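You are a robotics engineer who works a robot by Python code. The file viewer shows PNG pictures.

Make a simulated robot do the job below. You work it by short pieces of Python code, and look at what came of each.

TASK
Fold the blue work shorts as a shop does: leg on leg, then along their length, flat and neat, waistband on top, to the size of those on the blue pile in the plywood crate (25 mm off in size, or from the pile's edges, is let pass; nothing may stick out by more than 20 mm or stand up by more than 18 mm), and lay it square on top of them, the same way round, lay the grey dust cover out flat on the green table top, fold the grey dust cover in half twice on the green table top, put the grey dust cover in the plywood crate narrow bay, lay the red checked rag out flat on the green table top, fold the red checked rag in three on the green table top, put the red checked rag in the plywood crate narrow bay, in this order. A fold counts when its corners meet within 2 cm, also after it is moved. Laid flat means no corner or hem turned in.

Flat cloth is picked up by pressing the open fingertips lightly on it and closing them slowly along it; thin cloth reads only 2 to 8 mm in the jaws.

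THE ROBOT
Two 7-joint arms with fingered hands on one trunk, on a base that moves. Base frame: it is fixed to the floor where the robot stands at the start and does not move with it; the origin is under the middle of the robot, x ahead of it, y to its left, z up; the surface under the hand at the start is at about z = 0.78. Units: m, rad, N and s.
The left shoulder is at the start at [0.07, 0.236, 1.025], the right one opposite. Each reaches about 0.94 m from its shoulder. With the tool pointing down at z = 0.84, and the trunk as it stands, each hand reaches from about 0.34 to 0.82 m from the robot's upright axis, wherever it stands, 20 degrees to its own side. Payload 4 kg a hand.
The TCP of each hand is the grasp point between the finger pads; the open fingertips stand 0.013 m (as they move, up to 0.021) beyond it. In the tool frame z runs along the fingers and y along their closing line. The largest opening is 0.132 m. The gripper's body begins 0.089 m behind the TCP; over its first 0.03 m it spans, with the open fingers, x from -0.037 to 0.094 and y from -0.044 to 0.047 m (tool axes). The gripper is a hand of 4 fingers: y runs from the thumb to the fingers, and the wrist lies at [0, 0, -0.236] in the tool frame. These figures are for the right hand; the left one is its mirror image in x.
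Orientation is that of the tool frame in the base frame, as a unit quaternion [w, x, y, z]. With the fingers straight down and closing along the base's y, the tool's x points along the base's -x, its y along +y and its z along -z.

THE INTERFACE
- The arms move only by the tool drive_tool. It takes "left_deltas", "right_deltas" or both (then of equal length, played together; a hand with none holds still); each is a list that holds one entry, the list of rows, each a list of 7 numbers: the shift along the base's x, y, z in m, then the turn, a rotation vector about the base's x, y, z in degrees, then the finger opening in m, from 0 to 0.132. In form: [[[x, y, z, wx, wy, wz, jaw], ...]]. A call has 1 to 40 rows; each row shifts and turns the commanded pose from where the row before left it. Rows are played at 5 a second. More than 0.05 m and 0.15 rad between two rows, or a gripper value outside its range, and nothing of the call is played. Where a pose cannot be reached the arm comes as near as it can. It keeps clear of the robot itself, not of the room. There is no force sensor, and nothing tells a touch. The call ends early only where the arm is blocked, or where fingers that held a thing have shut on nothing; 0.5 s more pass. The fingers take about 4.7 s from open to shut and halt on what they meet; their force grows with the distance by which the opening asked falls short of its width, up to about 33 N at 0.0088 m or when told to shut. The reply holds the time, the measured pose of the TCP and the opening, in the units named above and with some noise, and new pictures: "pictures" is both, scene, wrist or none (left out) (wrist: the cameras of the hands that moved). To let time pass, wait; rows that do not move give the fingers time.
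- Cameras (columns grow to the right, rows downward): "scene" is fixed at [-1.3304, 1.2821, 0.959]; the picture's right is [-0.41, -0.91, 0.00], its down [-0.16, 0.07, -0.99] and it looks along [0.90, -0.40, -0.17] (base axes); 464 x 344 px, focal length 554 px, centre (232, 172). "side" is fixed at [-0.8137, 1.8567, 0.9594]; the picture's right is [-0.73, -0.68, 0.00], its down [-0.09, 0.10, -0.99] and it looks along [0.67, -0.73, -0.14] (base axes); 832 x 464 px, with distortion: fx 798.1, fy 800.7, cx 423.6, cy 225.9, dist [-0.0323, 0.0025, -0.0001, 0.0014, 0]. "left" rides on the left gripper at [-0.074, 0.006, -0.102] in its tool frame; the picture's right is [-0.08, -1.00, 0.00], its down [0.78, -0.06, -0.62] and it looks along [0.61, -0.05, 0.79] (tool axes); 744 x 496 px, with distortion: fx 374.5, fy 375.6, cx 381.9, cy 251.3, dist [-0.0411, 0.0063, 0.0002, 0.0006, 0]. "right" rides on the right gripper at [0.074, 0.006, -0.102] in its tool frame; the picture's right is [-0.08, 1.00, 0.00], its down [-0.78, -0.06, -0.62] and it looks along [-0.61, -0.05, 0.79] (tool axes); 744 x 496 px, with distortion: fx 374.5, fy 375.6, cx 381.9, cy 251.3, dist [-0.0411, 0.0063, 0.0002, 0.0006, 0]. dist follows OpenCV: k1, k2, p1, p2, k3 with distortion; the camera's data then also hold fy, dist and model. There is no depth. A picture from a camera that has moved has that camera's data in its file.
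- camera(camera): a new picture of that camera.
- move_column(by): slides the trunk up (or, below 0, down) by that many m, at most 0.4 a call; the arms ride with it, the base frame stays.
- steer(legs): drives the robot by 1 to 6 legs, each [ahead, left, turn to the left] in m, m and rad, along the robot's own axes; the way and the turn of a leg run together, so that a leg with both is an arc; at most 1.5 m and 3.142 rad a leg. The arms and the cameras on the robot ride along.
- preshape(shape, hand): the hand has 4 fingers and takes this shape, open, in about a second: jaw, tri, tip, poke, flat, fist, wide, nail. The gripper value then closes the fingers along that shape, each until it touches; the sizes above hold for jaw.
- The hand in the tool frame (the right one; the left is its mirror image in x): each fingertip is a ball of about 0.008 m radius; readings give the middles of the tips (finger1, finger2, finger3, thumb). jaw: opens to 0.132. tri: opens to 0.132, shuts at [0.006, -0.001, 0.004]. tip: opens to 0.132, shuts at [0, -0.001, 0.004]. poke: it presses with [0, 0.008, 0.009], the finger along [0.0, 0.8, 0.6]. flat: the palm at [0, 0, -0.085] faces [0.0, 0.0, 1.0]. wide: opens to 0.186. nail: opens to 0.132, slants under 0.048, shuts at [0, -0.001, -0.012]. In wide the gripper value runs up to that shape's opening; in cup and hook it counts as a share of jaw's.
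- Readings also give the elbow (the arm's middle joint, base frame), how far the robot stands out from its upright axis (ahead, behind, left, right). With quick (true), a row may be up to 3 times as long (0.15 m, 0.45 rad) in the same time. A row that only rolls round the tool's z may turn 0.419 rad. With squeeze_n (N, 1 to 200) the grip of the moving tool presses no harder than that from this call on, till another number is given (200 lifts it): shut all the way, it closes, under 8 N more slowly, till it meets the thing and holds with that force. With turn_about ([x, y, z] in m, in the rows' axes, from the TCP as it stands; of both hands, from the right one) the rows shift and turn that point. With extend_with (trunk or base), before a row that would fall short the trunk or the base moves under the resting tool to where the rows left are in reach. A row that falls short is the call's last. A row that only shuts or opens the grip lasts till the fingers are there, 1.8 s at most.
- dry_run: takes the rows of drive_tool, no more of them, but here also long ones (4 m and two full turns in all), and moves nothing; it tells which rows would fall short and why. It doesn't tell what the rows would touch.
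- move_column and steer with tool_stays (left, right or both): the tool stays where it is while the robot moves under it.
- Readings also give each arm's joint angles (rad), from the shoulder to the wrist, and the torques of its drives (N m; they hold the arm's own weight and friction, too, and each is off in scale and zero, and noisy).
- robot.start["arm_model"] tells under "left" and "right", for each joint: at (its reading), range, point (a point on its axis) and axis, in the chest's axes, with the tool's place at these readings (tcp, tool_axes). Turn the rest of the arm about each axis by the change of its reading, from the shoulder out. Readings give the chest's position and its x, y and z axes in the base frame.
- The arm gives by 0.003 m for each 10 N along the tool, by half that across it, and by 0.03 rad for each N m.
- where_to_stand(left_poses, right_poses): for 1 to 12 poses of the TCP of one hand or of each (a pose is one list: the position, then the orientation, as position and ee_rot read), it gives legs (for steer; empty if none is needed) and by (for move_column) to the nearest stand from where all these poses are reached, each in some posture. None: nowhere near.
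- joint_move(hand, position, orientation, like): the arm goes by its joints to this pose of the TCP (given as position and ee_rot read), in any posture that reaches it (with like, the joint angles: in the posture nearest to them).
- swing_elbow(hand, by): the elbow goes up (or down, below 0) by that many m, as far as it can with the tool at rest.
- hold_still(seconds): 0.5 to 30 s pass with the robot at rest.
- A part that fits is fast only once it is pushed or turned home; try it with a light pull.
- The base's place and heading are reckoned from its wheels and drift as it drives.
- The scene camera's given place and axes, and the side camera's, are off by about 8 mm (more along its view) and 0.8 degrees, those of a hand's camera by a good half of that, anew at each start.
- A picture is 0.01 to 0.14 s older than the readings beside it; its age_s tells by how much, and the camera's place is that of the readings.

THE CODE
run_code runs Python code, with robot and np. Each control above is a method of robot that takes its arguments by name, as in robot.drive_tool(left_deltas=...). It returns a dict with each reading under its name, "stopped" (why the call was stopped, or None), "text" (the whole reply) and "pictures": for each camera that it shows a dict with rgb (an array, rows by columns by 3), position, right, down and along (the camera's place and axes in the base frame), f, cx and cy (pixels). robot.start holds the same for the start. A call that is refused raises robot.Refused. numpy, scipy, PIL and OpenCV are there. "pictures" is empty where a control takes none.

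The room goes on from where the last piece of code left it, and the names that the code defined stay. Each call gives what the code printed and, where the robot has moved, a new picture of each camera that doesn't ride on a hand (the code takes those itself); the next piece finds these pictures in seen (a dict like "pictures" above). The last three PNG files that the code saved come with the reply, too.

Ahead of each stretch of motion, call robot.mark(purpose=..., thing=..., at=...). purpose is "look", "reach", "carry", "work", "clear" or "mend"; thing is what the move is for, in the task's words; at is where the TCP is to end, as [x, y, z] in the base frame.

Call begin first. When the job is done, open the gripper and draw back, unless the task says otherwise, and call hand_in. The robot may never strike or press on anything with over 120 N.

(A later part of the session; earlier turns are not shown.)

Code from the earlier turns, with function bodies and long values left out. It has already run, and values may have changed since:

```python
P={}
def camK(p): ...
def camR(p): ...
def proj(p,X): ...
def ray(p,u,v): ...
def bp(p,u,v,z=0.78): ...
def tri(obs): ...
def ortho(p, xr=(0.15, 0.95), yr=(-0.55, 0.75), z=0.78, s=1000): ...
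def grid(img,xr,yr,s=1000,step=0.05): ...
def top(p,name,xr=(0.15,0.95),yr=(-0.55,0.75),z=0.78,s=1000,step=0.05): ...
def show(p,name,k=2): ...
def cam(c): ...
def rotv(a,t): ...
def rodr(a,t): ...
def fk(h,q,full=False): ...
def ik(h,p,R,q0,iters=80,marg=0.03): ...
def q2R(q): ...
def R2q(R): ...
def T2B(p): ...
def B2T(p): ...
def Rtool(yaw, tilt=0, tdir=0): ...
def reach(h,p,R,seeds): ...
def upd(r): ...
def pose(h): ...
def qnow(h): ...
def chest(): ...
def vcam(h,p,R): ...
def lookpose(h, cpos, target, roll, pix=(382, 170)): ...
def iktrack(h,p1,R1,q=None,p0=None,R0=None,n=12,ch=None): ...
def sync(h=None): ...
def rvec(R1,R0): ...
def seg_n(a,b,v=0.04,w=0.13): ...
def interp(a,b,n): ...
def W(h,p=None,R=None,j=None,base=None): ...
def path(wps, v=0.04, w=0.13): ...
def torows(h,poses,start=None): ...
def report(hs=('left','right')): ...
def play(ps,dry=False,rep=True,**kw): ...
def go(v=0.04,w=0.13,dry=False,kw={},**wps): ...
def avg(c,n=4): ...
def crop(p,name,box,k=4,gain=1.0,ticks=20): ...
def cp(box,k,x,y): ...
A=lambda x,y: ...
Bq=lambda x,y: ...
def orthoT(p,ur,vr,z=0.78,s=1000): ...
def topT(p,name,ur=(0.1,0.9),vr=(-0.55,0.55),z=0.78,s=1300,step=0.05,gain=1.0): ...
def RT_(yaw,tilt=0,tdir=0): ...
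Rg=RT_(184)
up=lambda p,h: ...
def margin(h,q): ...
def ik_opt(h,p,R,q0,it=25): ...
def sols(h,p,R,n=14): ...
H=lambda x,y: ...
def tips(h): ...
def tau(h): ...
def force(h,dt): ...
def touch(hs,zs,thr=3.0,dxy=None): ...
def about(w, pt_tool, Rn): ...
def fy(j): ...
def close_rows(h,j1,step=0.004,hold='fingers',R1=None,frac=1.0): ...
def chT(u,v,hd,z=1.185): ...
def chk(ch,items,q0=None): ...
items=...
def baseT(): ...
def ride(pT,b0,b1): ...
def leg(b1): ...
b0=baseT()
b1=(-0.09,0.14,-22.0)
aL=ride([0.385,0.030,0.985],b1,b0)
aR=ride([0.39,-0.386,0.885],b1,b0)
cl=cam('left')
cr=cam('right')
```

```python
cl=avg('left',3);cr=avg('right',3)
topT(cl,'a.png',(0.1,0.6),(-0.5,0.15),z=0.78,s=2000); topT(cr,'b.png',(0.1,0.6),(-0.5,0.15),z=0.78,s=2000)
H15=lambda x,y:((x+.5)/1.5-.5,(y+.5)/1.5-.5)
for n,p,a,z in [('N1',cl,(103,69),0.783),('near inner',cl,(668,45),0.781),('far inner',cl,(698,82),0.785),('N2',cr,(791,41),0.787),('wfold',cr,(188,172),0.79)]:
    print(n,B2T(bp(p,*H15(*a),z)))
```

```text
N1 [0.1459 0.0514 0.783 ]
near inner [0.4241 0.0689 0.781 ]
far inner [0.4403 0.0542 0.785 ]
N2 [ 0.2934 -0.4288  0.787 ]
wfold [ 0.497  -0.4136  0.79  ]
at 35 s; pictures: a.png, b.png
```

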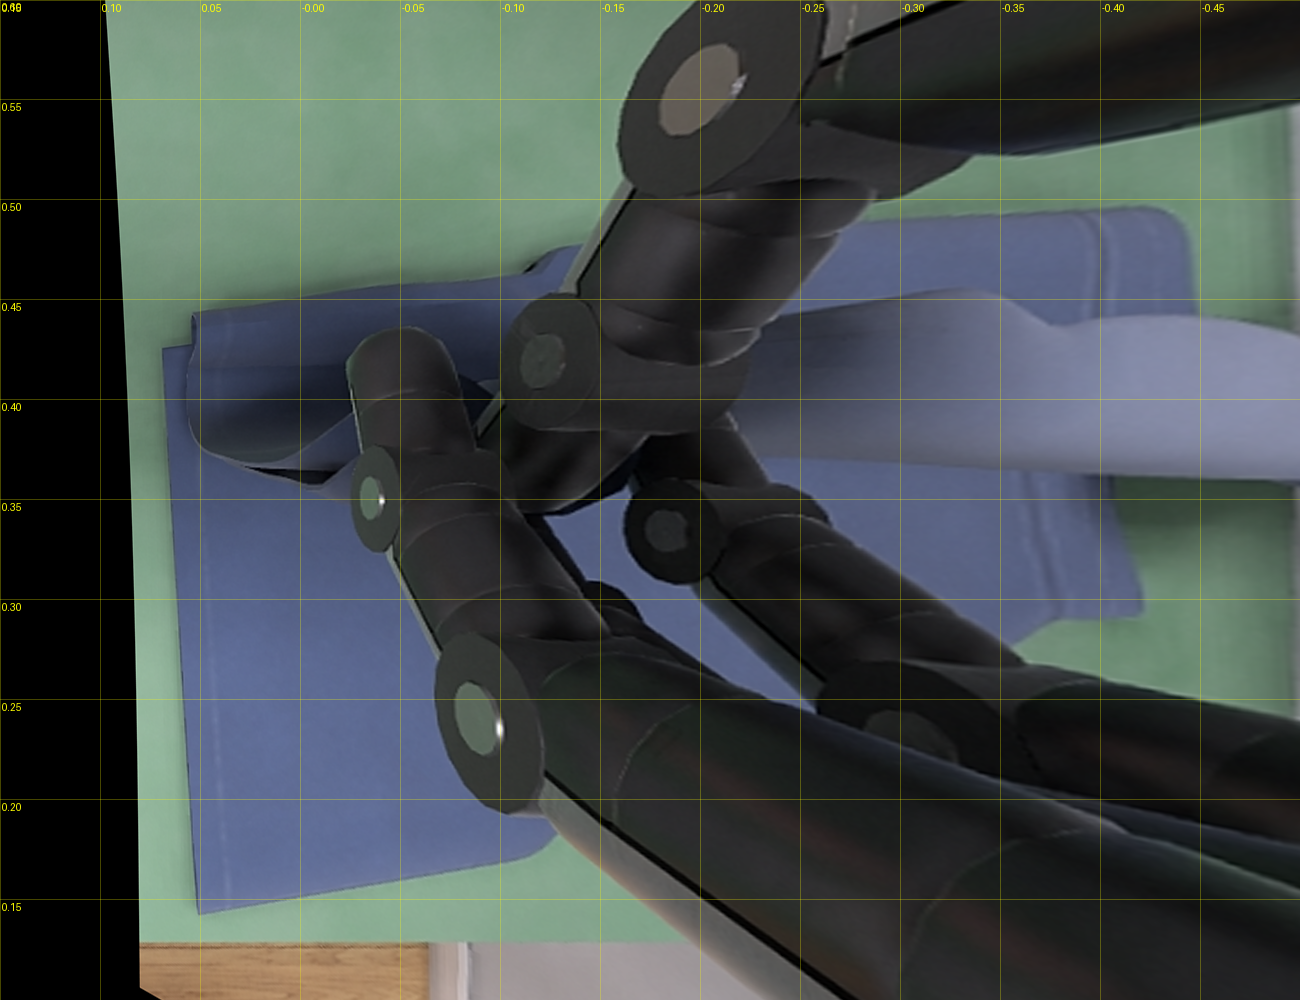

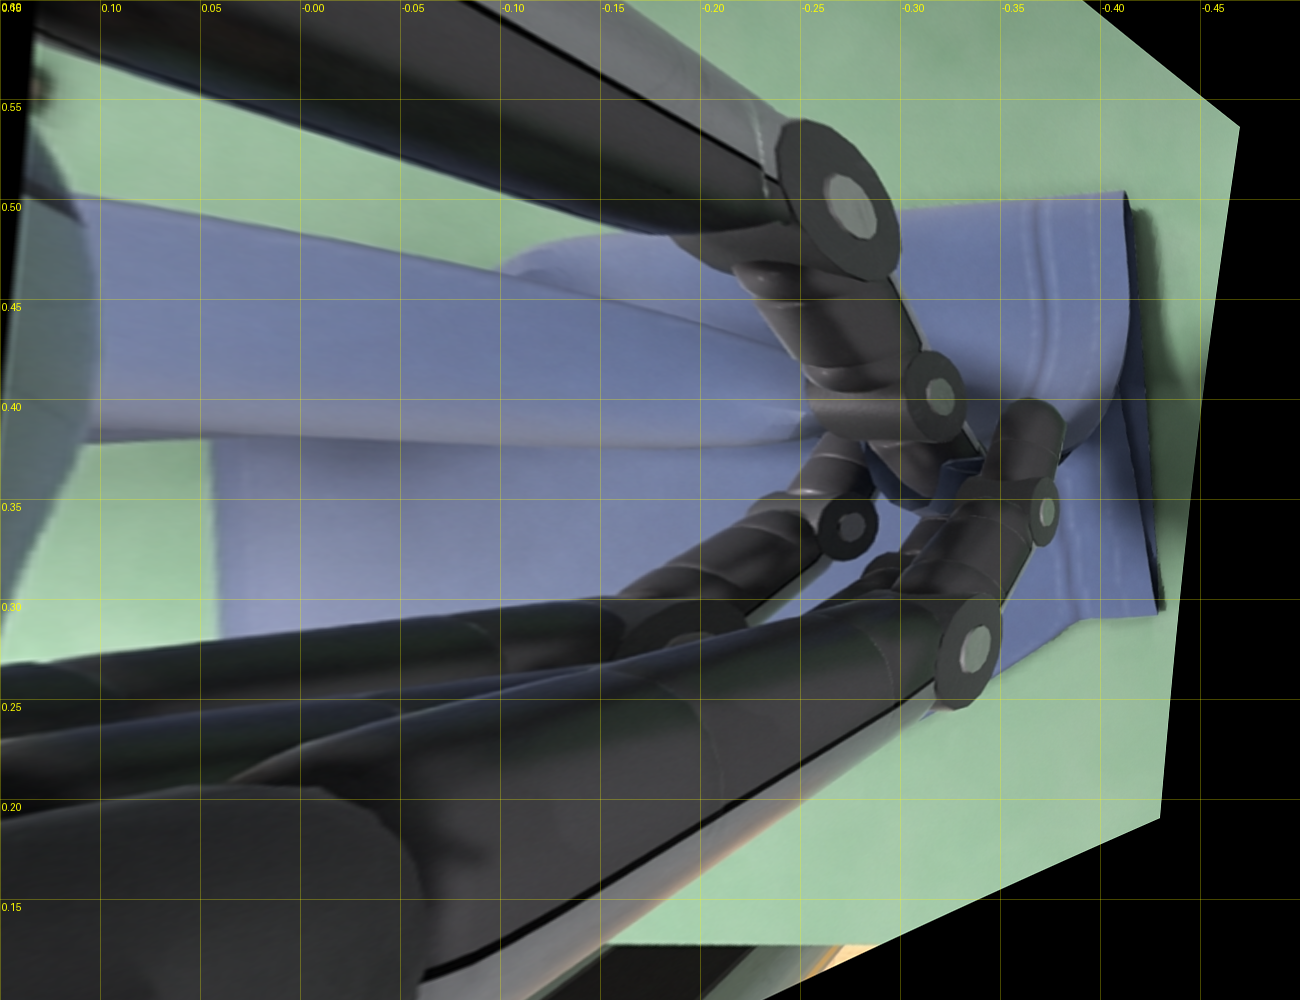

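```python
r=go(left=[(T2B([0.29,0.032,0.925]),RT_(182),0),(T2B([0.215,0.025,0.85]),RT_(184),0),(T2B([0.184,0.020,0.812]),RT_(184),0)],
     right=[(T2B([0.345,-0.389,0.855]),RT_(182),0),(T2B([0.33,-0.392,0.83]),RT_(184),0),(T2B([0.323,-0.394,0.814]),RT_(184),0)],v=[0.022,0.02,0.012])
cl=cam('left');cr=cam('right')
show(cl,'a.png',1.5);show(cr,'b.png',1.5); crop(cam('side'),'c.png',(480,80,740,230),5,1.2)
```

```text
left pos [0.1763 0.0538 0.8119] T [0.1834 0.0182 0.8119] err [-0.2 -1.9 -0.1] roterr [-0.2 -0.  -0. ] jaw 0.0 q [ 1.82  0.03 -2.    2.21 -1.09 -0.04  1.  ] elbowT [0.37 0.19 1.26]
right pos [ 0.3927 -0.3227  0.8139] T [ 0.3219 -0.3934  0.8139] err [-1.2  0.4 -0.1] roterr [0.2 0.  0.1] jaw 0.0 q [ 1.8   0.72 -2.17  1.43 -1.15  0.23 -1.33] elbowT [ 0.05 -0.4   1.23]
t 38.3 base [-0.1241, 0.121, -0.191] chest [-0.1197, 0.1186, 1.186]
at 40 s; pictures: scene, side, a.png, b.png, c.png
```

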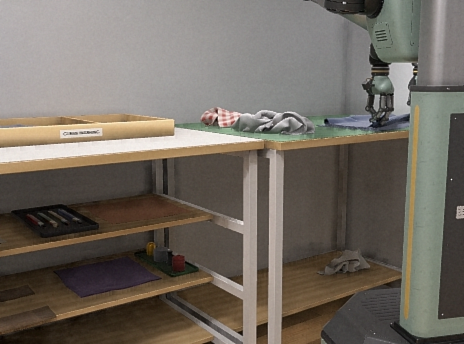

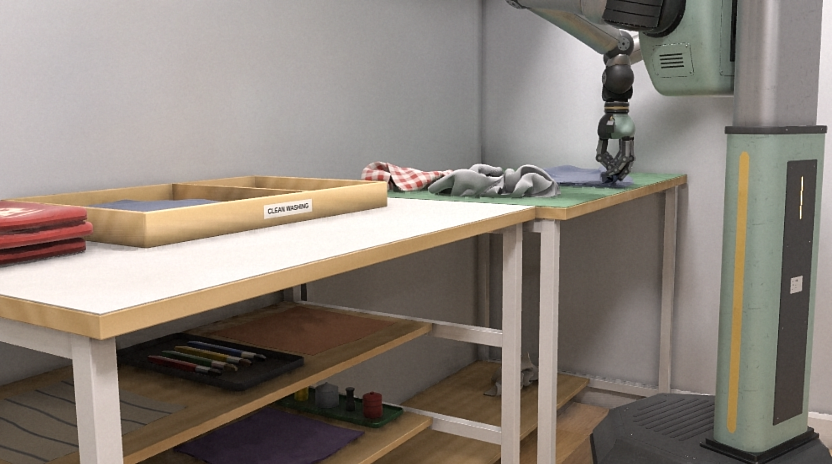

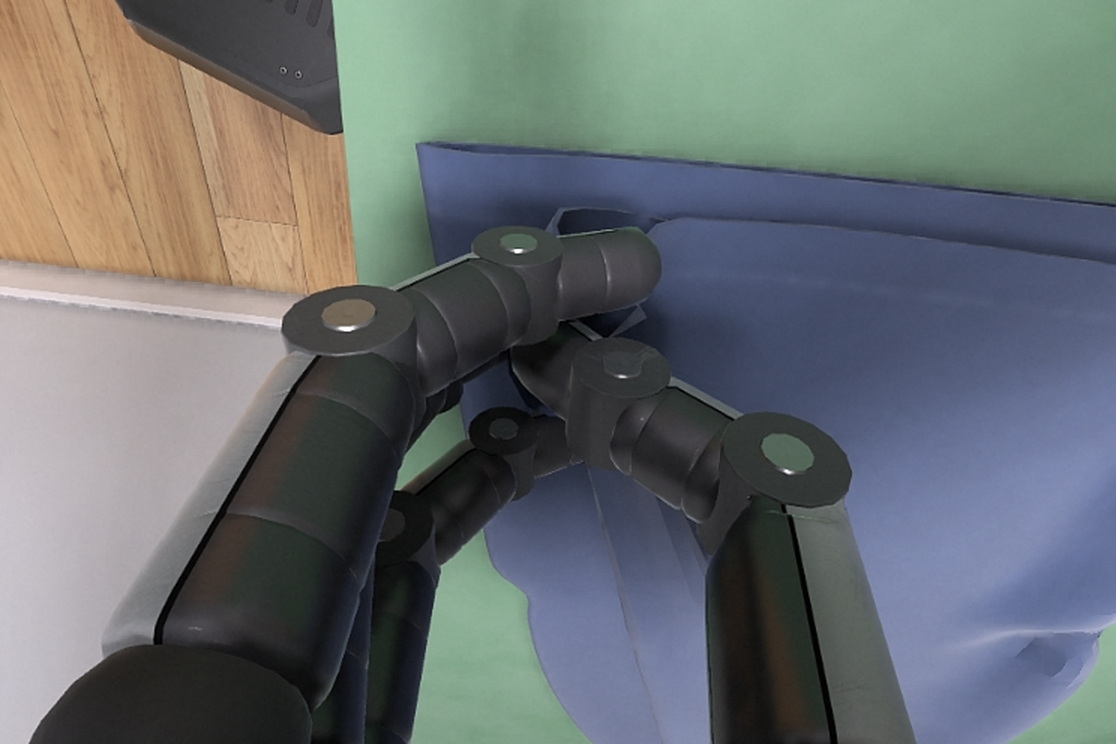

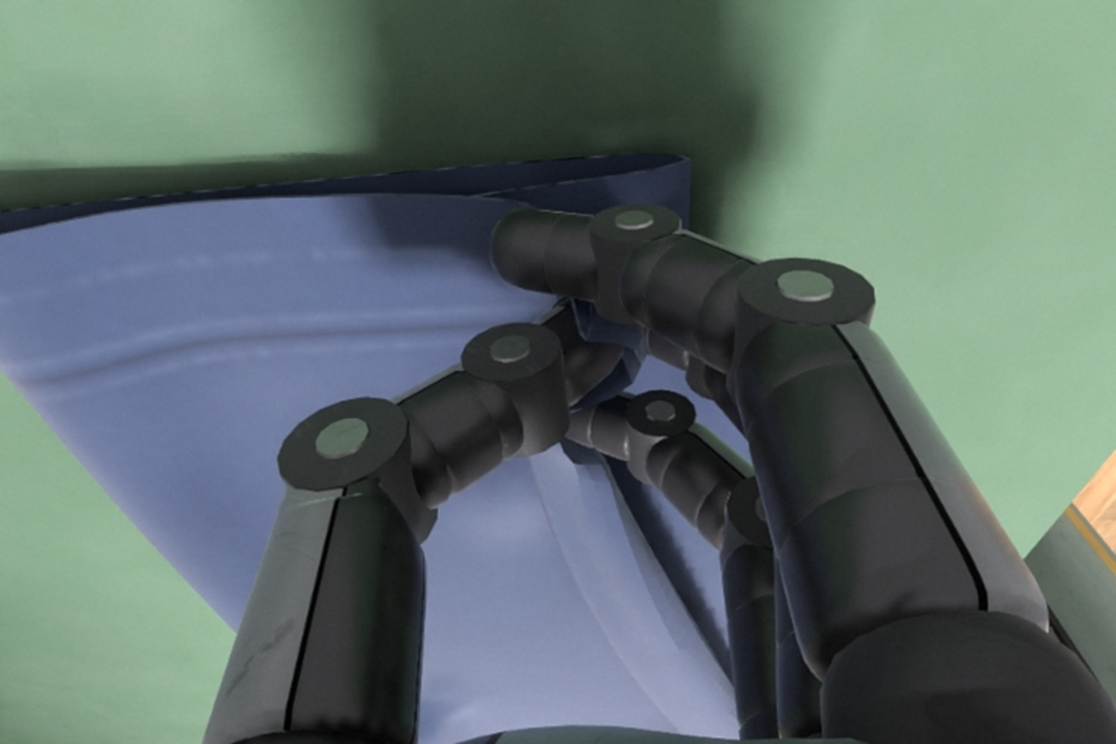

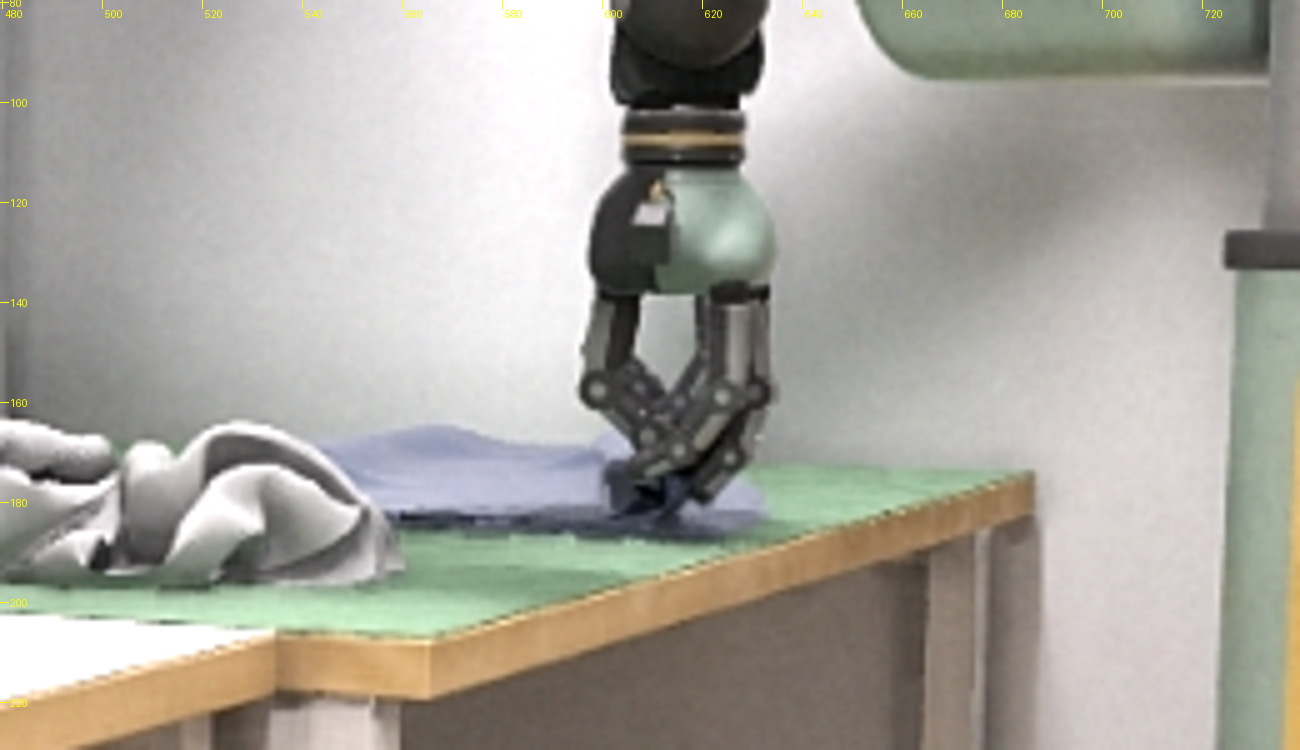

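```python
ps=path(dict(left=[(T2B([0.176,0.031,0.806]),None,0)],right=[(T2B([0.317,-0.396,0.811]),None,0)]),v=0.006)
for h in ps:
    w=ps[h][-1]
    ps[h]+=[(w[0]+T2B([-0.004*k,0,0.0005*k]),w[1],0.009*k) for k in range(1,6)]
r=play(ps)
cl=cam('left');cr=cam('right')
show(cl,'a.png',1.5);show(cr,'b.png',1.5); crop(cam('side'),'c.png',(480,80,740,230),5,1.2)
```

```text
left pos [0.1467 0.0598 0.8092] T [0.1556 0.0299 0.8092] err [-0.2 -1.2  0.7] roterr [ 0.   0.3 -0. ] jaw 0.0452 q [ 1.8  -0.01 -1.98  2.26 -1.1  -0.08  1.1 ] elbowT [0.36 0.18 1.25]
right pos [ 0.369  -0.3307  0.8136] T [ 0.297  -0.3966  0.8136] err [ 0.2 -0.6  0.1] roterr [ 0.2  0.  -0.1] jaw 0.0446 q [ 1.82  0.79 -2.17  1.52 -1.16  0.19 -1.31] elbowT [ 0.03 -0.41  1.23]
t 42.9 base [-0.1241, 0.121, -0.191] chest [-0.12, 0.1187, 1.186]
at 43 s; pictures: scene, side, a.png, b.png, c.png
```

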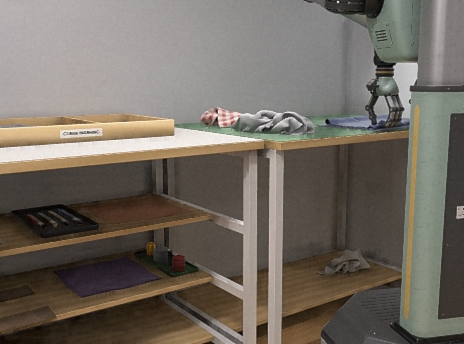

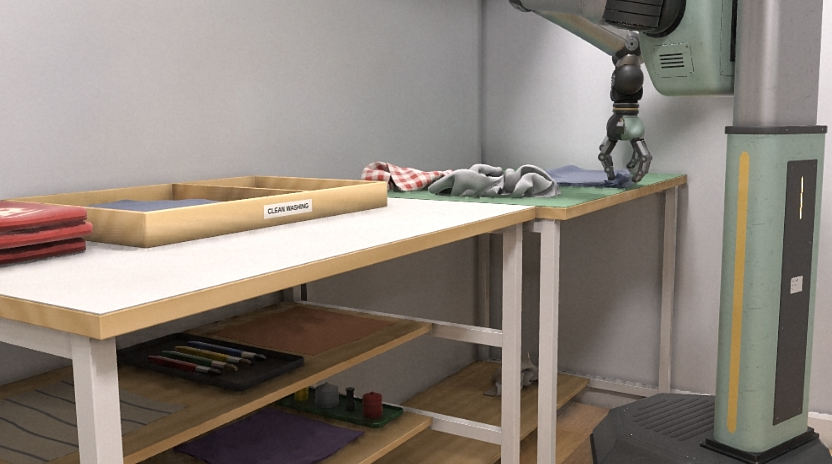

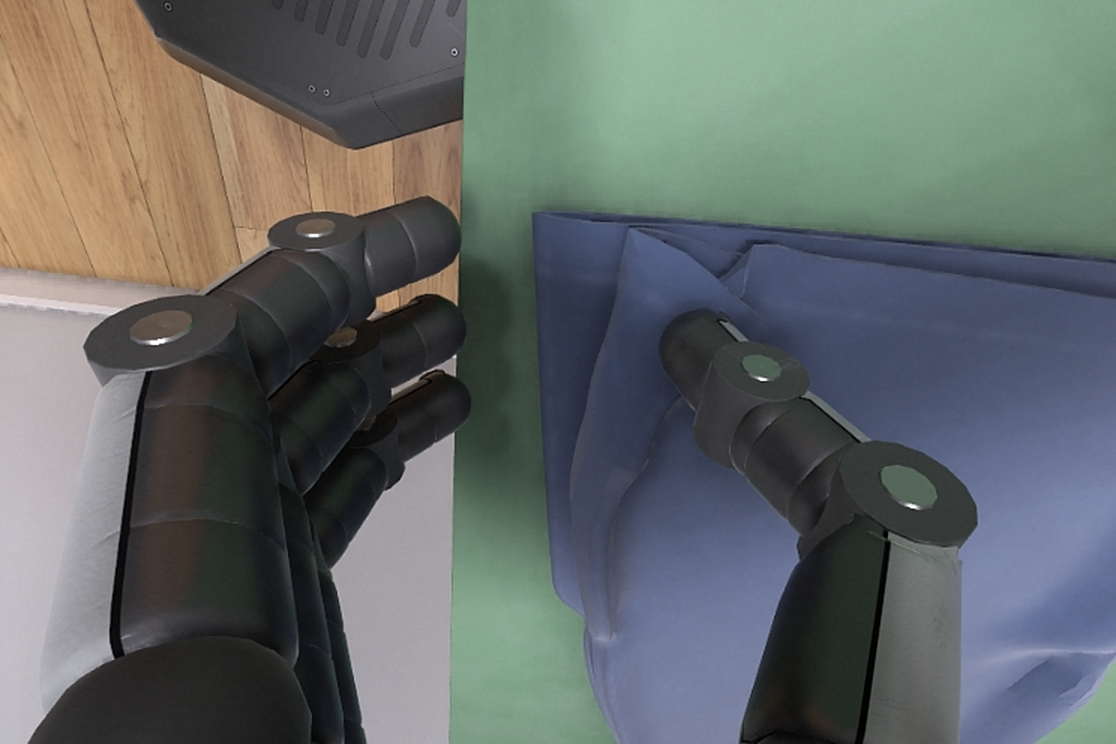

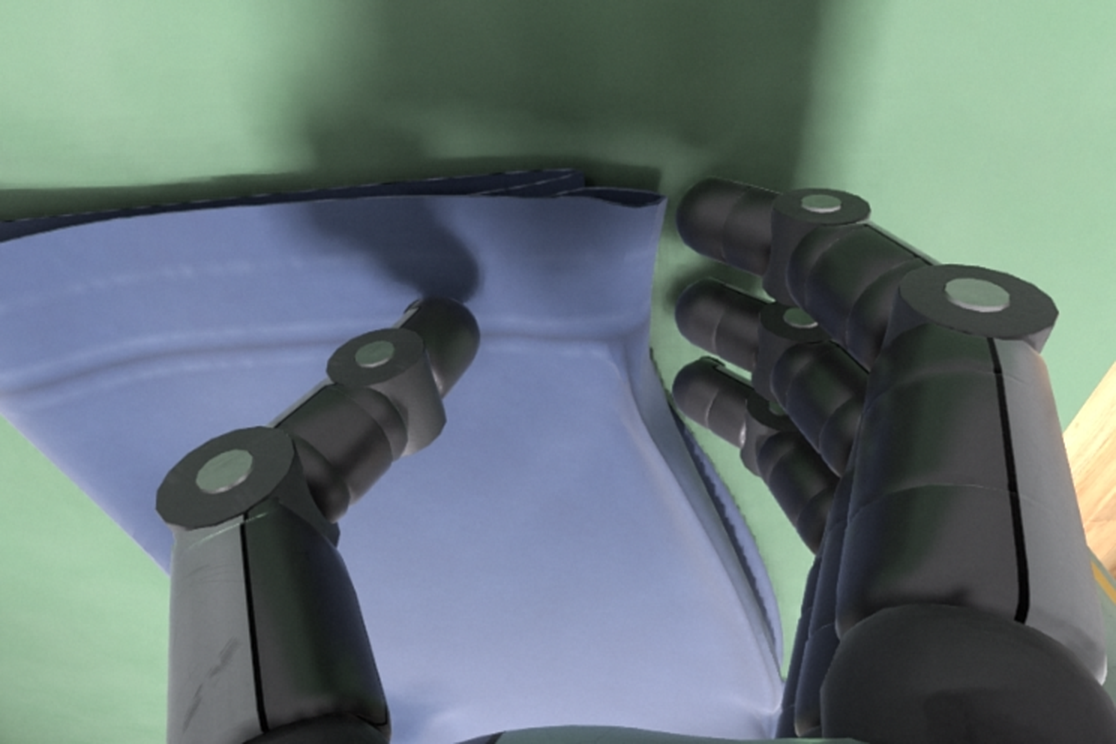

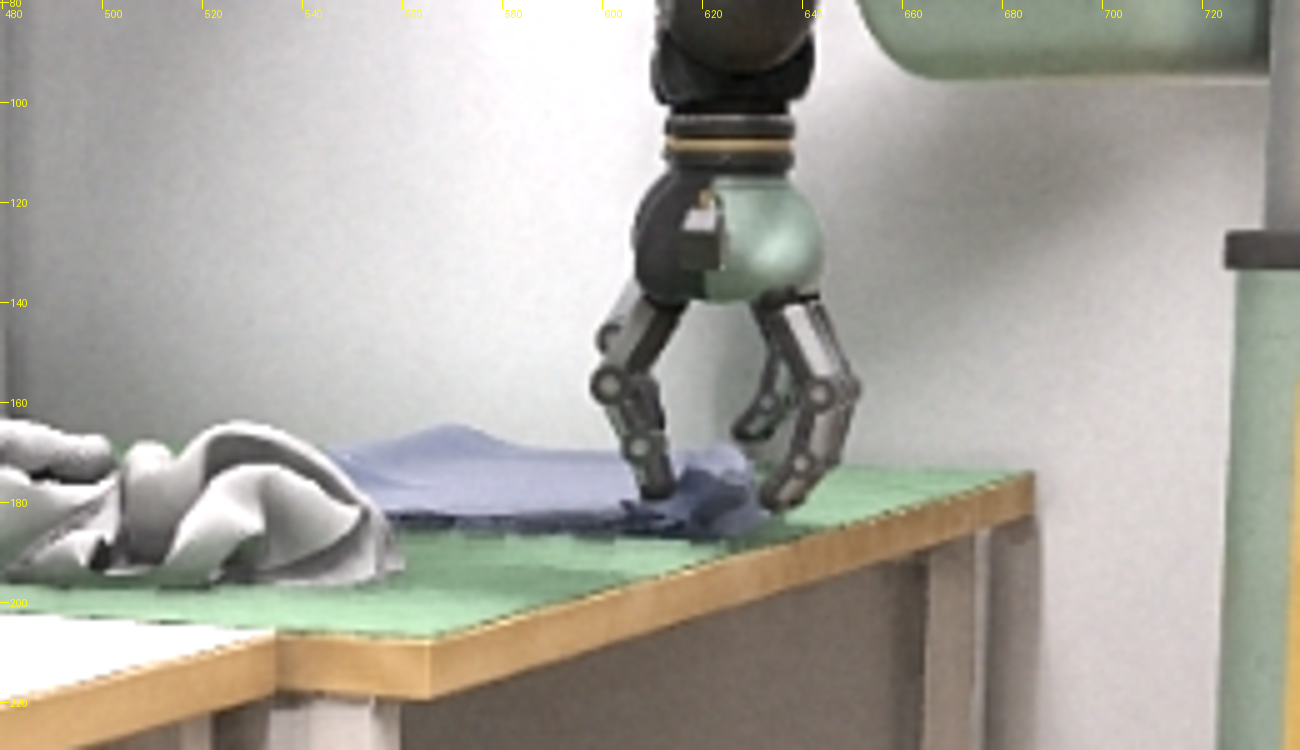

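```python
robot.mark(purpose='clear',thing='blue work shorts',at=T2B([0.27,0.05,0.96]).tolist())
r=go(left=[(T2B([0.115,0.031,0.807]),None,0.045),(T2B([0.115,0.035,0.85]),None,0.045),(T2B([0.29,0.06,0.97]),None,0.10)],
     right=[(T2B([0.297,-0.396,0.84]),None,0.05),(T2B([0.30,-0.39,0.88]),None,0.07),(T2B([0.33,-0.36,0.96]),None,0.10)],v=[0.01,0.02,0.035])
cl=avg('left',3);cr=avg('right',3)
show(cl,'a.png',2);show(cr,'b.png',2); crop(avg('side',3),'c.png',(480,140,700,220),6,1.2)
```

```text
left pos [0.2729 0.1146 0.9711] T [0.2901 0.0589 0.9711] err [ 0.3 -1.1  1.1] roterr [ 0.1  0.1 -0.1] jaw 0.0904 q [ 2.13  0.42 -1.83  2.22 -1.24  0.39  0.68] elbowT [0.36 0.33 1.35]
right pos [ 0.3941 -0.2884  0.9603] T [ 0.3299 -0.36    0.9603] err [-0.  -0.   0.3] roterr [ 0.1 -0.1 -0.2] jaw 0.0956 q [ 2.1   0.67 -2.17  1.52 -1.34  0.42 -1.25] elbowT [ 0.04 -0.38  1.32]
t 46.5 base [-0.1241, 0.121, -0.191] chest [-0.1201, 0.1192, 1.1856]
at 47 s; pictures: scene, side, a.png, b.png, c.png
```

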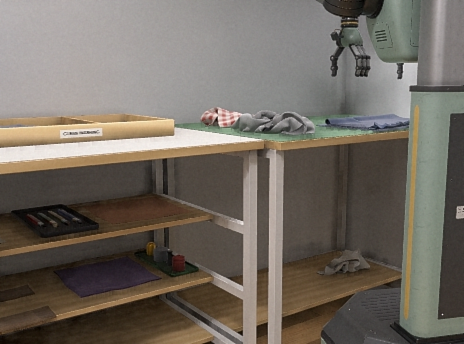

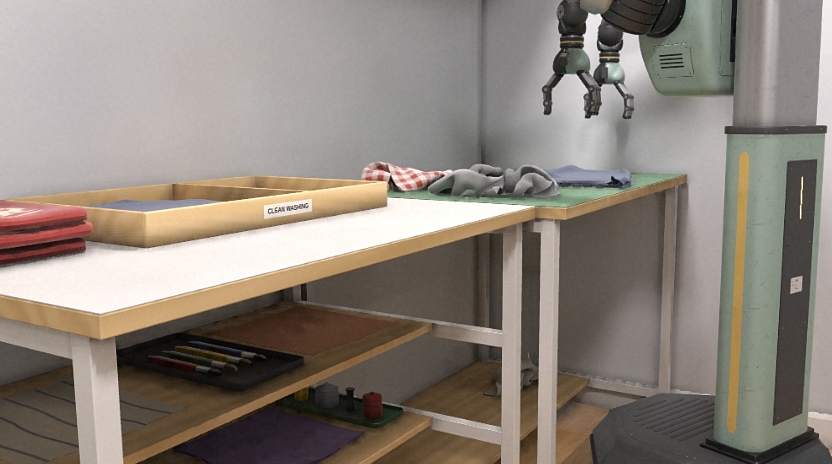

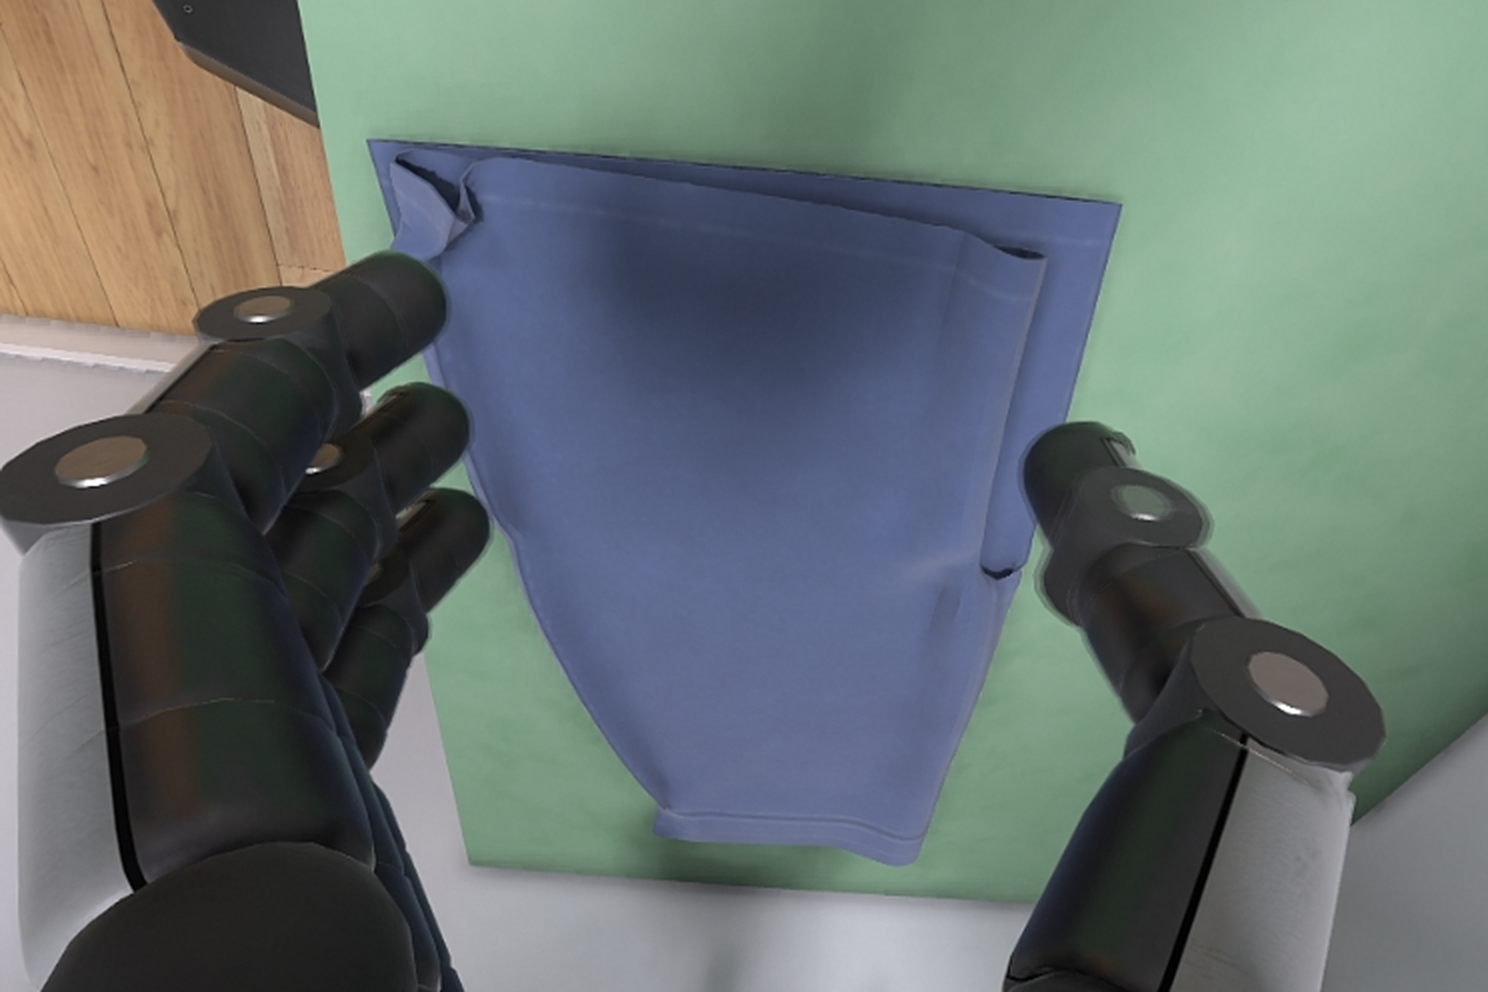

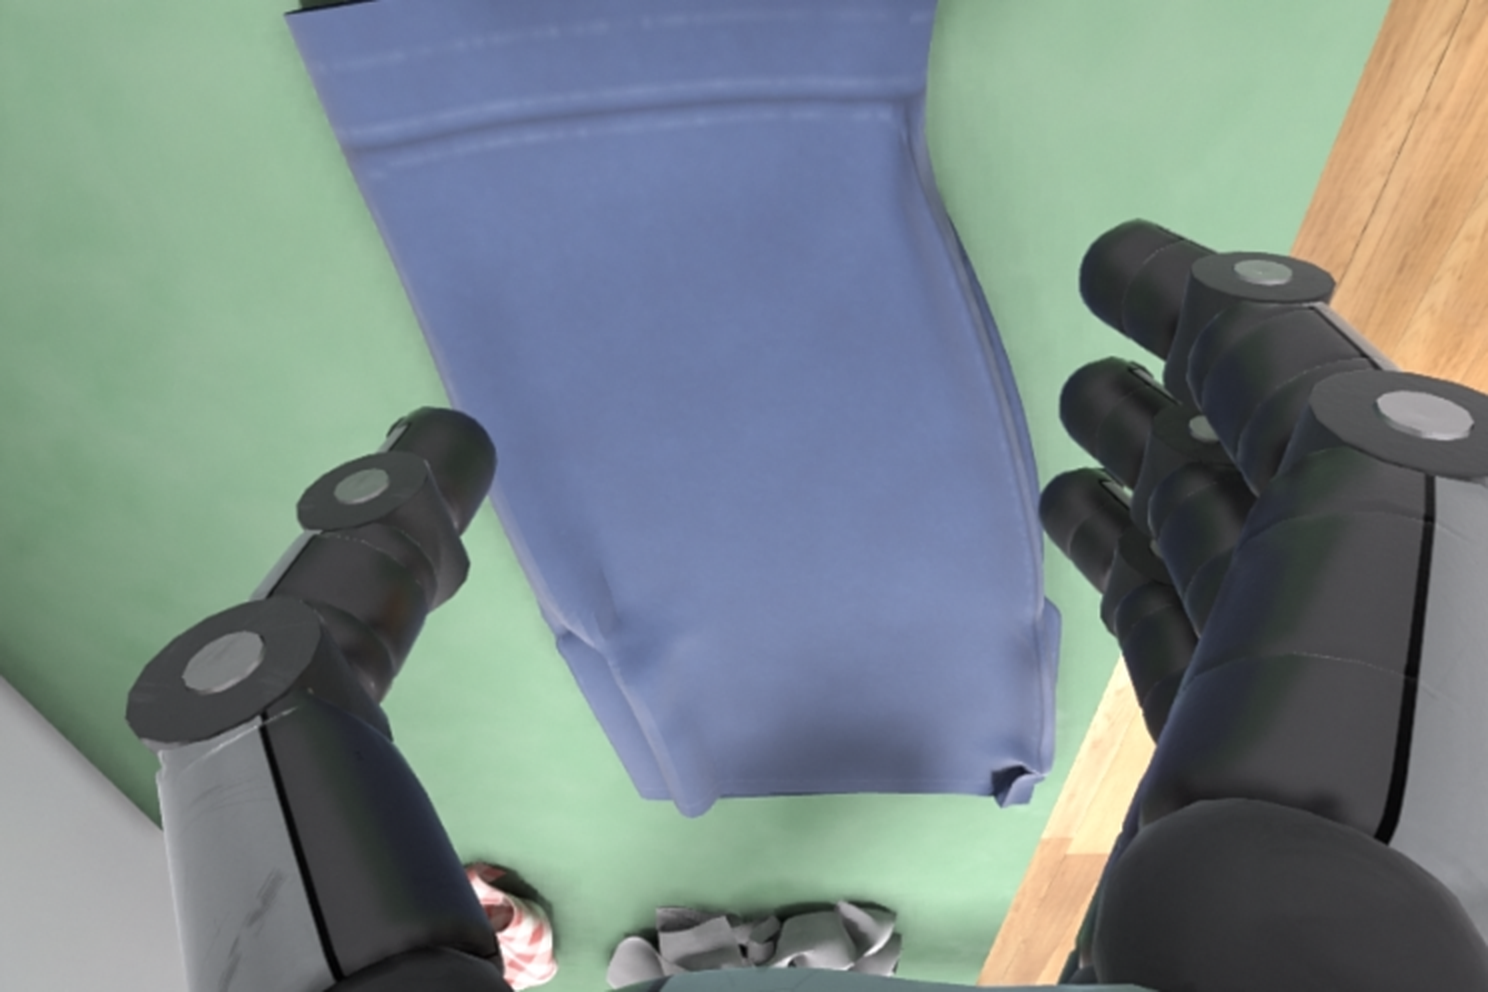

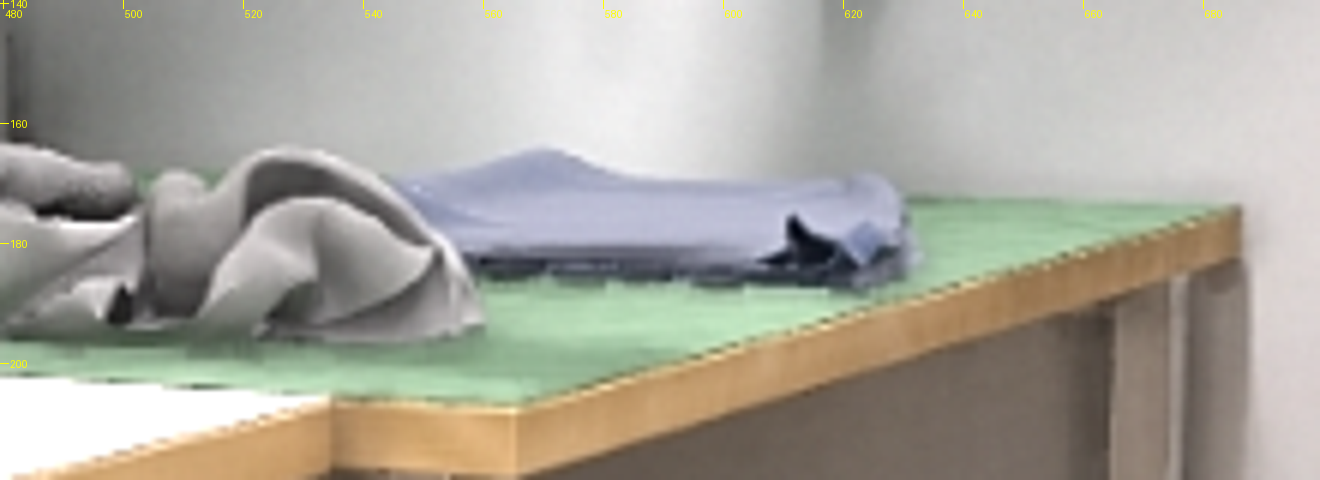

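```python
cl=avg('left',4);cr=avg('right',4)
topT(cl,'a.png',(0.1,0.55),(-0.5,0.12),z=0.785,s=2200); topT(cr,'b.png',(0.1,0.55),(-0.5,0.12),z=0.785,s=2200)
crop(cl,'c.png',(170,50,330,170),8,1.4)
for n,a,b in [('top inner',(1045,259),(690,816)),('low inner',(1121,204),(645,798)),('pleat top',(478,207),(1003,805)),('corner',(397,157),(1030,800)),('wfold',(905,866),(286,13))]:
    X,e=tri([(cl,*H(*a)),(cr,*H(*b))]); print(n,B2T(X),e)
```

```text
top inner [0.3911 0.0492 0.7949] [array([-8. , -1.4]), array([-4. ,  1.7])]
low inner [0.4254 0.0674 0.7701] [array([-5.4, -0.9]), array([-2.6,  1.3])]
pleat top [0.18   0.0356 0.7926] [array([-9.2,  0.8]), array([-5. , -1.2])]
corner [0.1526 0.0476 0.7833] [array([-4. ,  0.3]), array([-2. , -0.6])]
wfold [ 0.4716 -0.4173  0.7945] [array([2.4, 1.3]), array([ 6.9, -1. ])]
at 47 s; pictures: a.png, b.png, c.png
```

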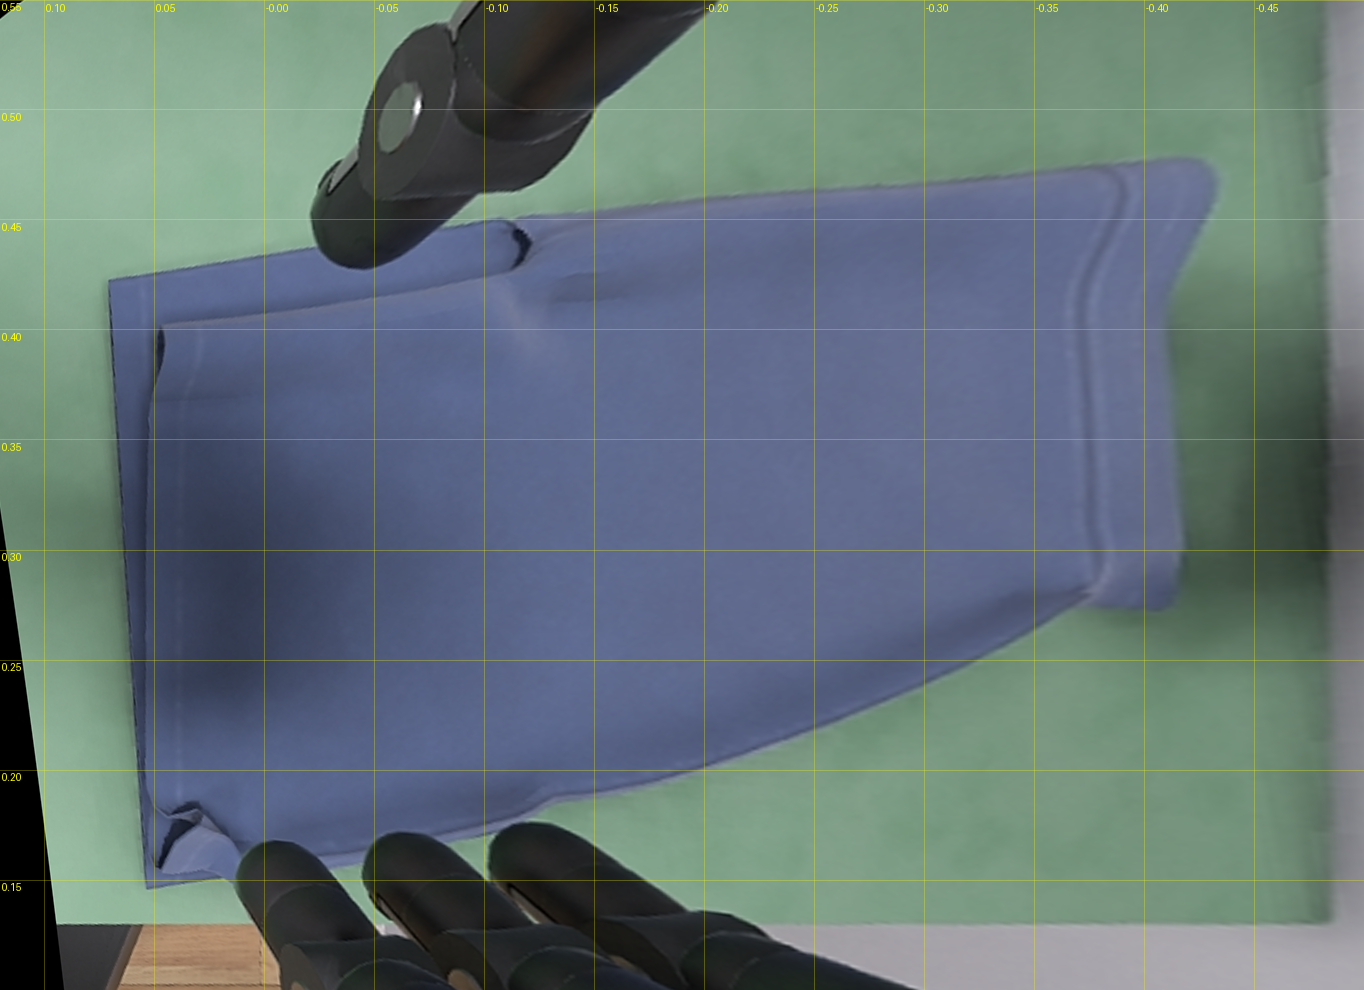

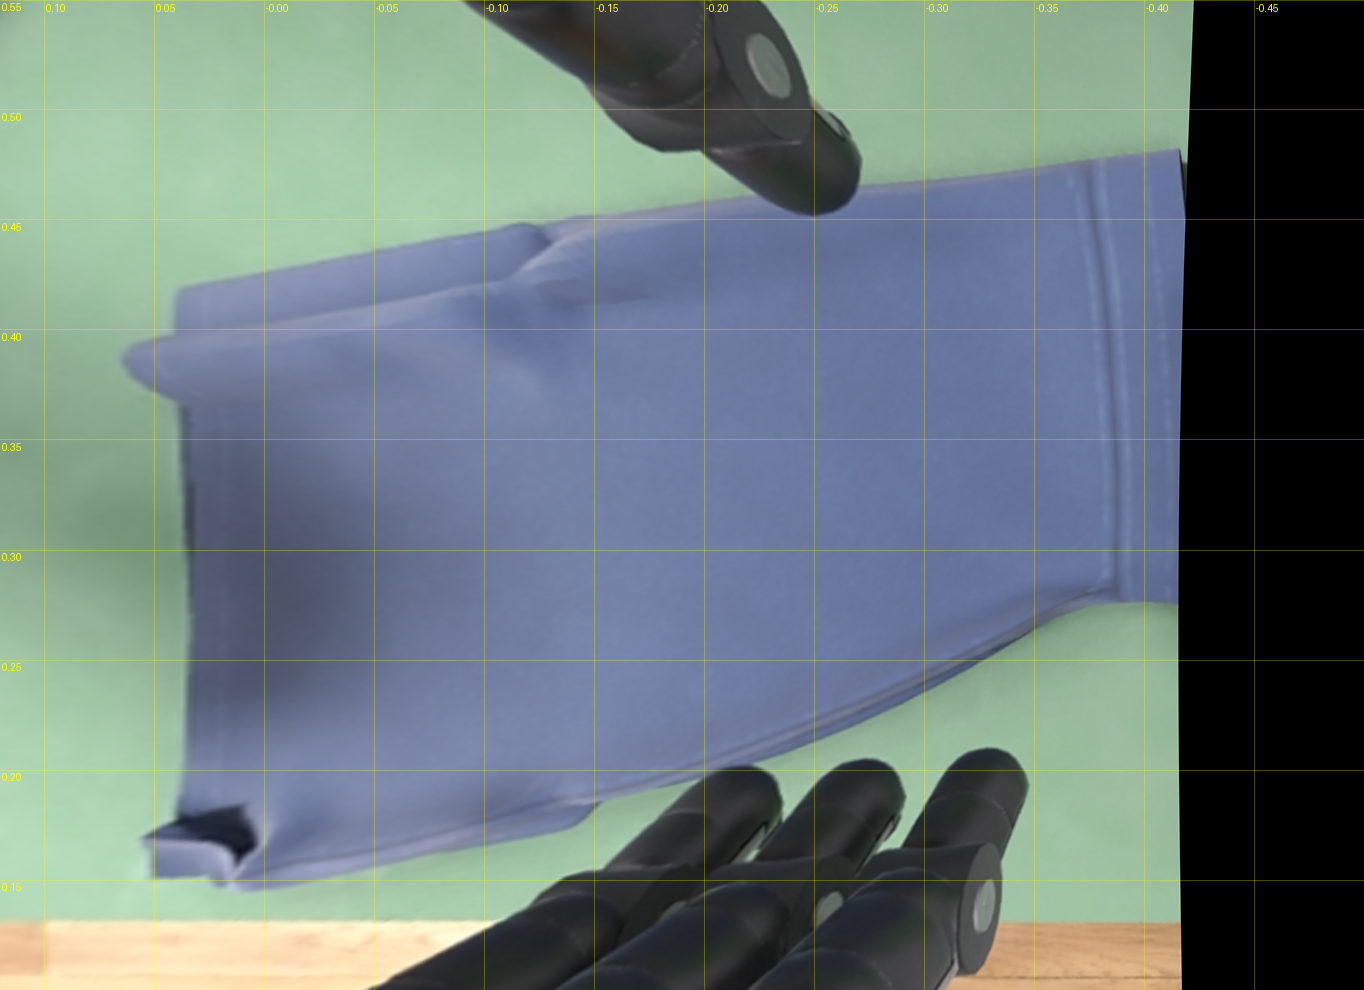

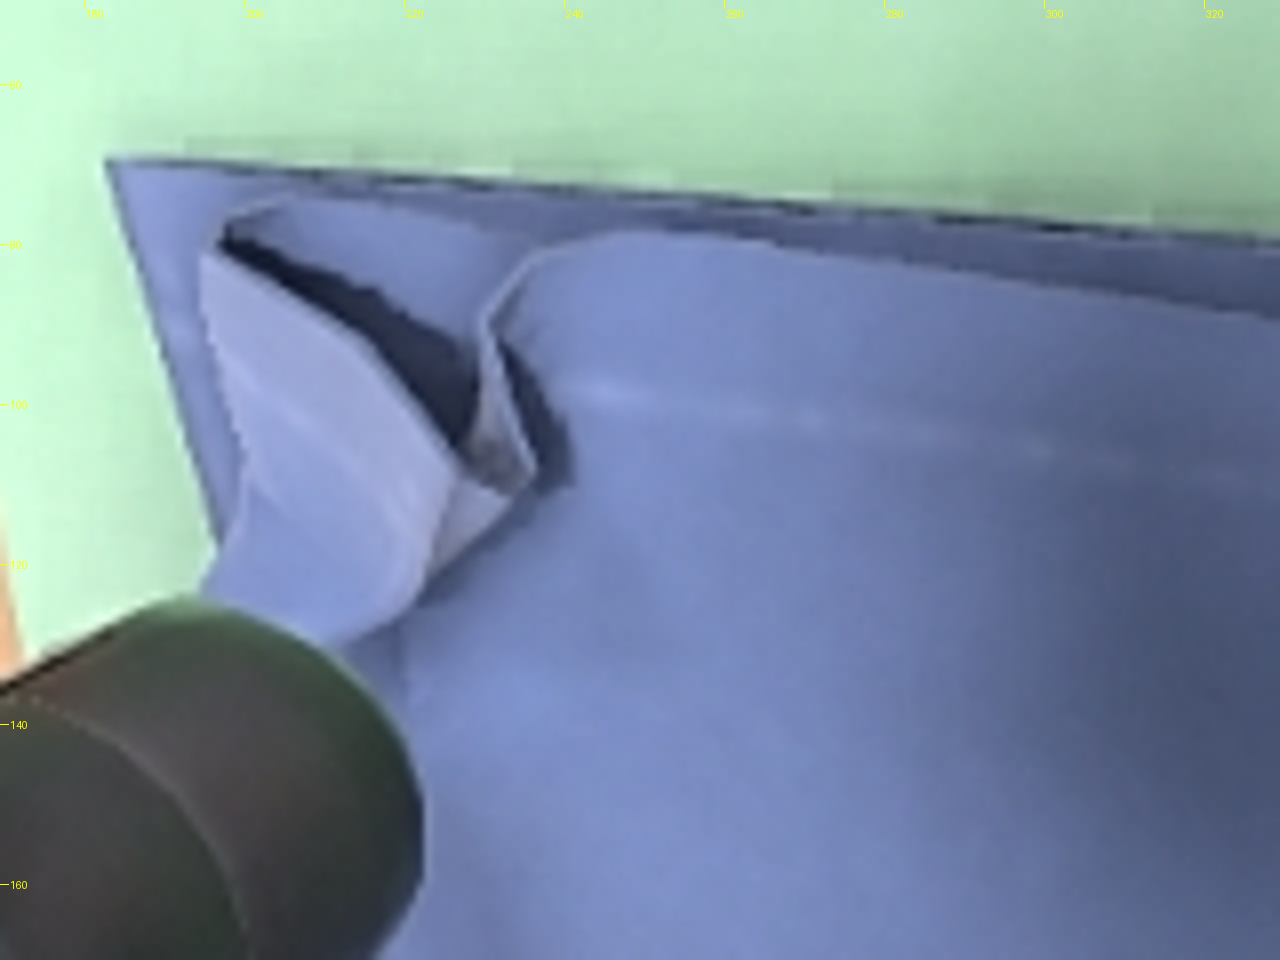

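```python
sync('left')
robot.mark(purpose='mend',thing='blue work shorts, pleat in the upper leg',at=T2B([0.36,0.03,0.797]).tolist())
r=go(left=[(T2B([0.322,0.022,0.83]),Rg,0.035),(T2B([0.322,0.022,0.806]),Rg,0.035)],v=[0.03,0.012])
touch(['left'],[0.801,0.798,0.796,0.794,0.792],thr=1.8)
show(cam('left'),'a.png',1.5)
```

```text
left pos [0.3113 0.0849 0.8049] T [0.3219 0.0223 0.8049] err [-0.1  0.2 -1.1] roterr [-0.   0.2 -0.1] jaw 0.0371 q [ 1.8   0.26 -2.07  1.95 -1.08  0.05  0.54] elbowT [0.39 0.27 1.25]
t 48.6 base [-0.1241, 0.121, -0.191] chest [-0.1193, 0.1193, 1.1861]
left cmd 0.801 z 0.8003 F [ 0.6 -0.2 -0.8] tipz [0.0052 0.0055 0.0051 0.0029] jaw 0.0347
left cmd 0.798 z 0.7984 F [0.4 0.9 1.3] tipz [0.0052 0.0055 0.0051 0.0029] jaw 0.0349
left cmd 0.796 z 0.7975 F [-0.1  0.   3.6] tipz [0.0052 0.0055 0.0051 0.0038] jaw 0.0346
at 50 s; pictures: scene, side, a.png
```

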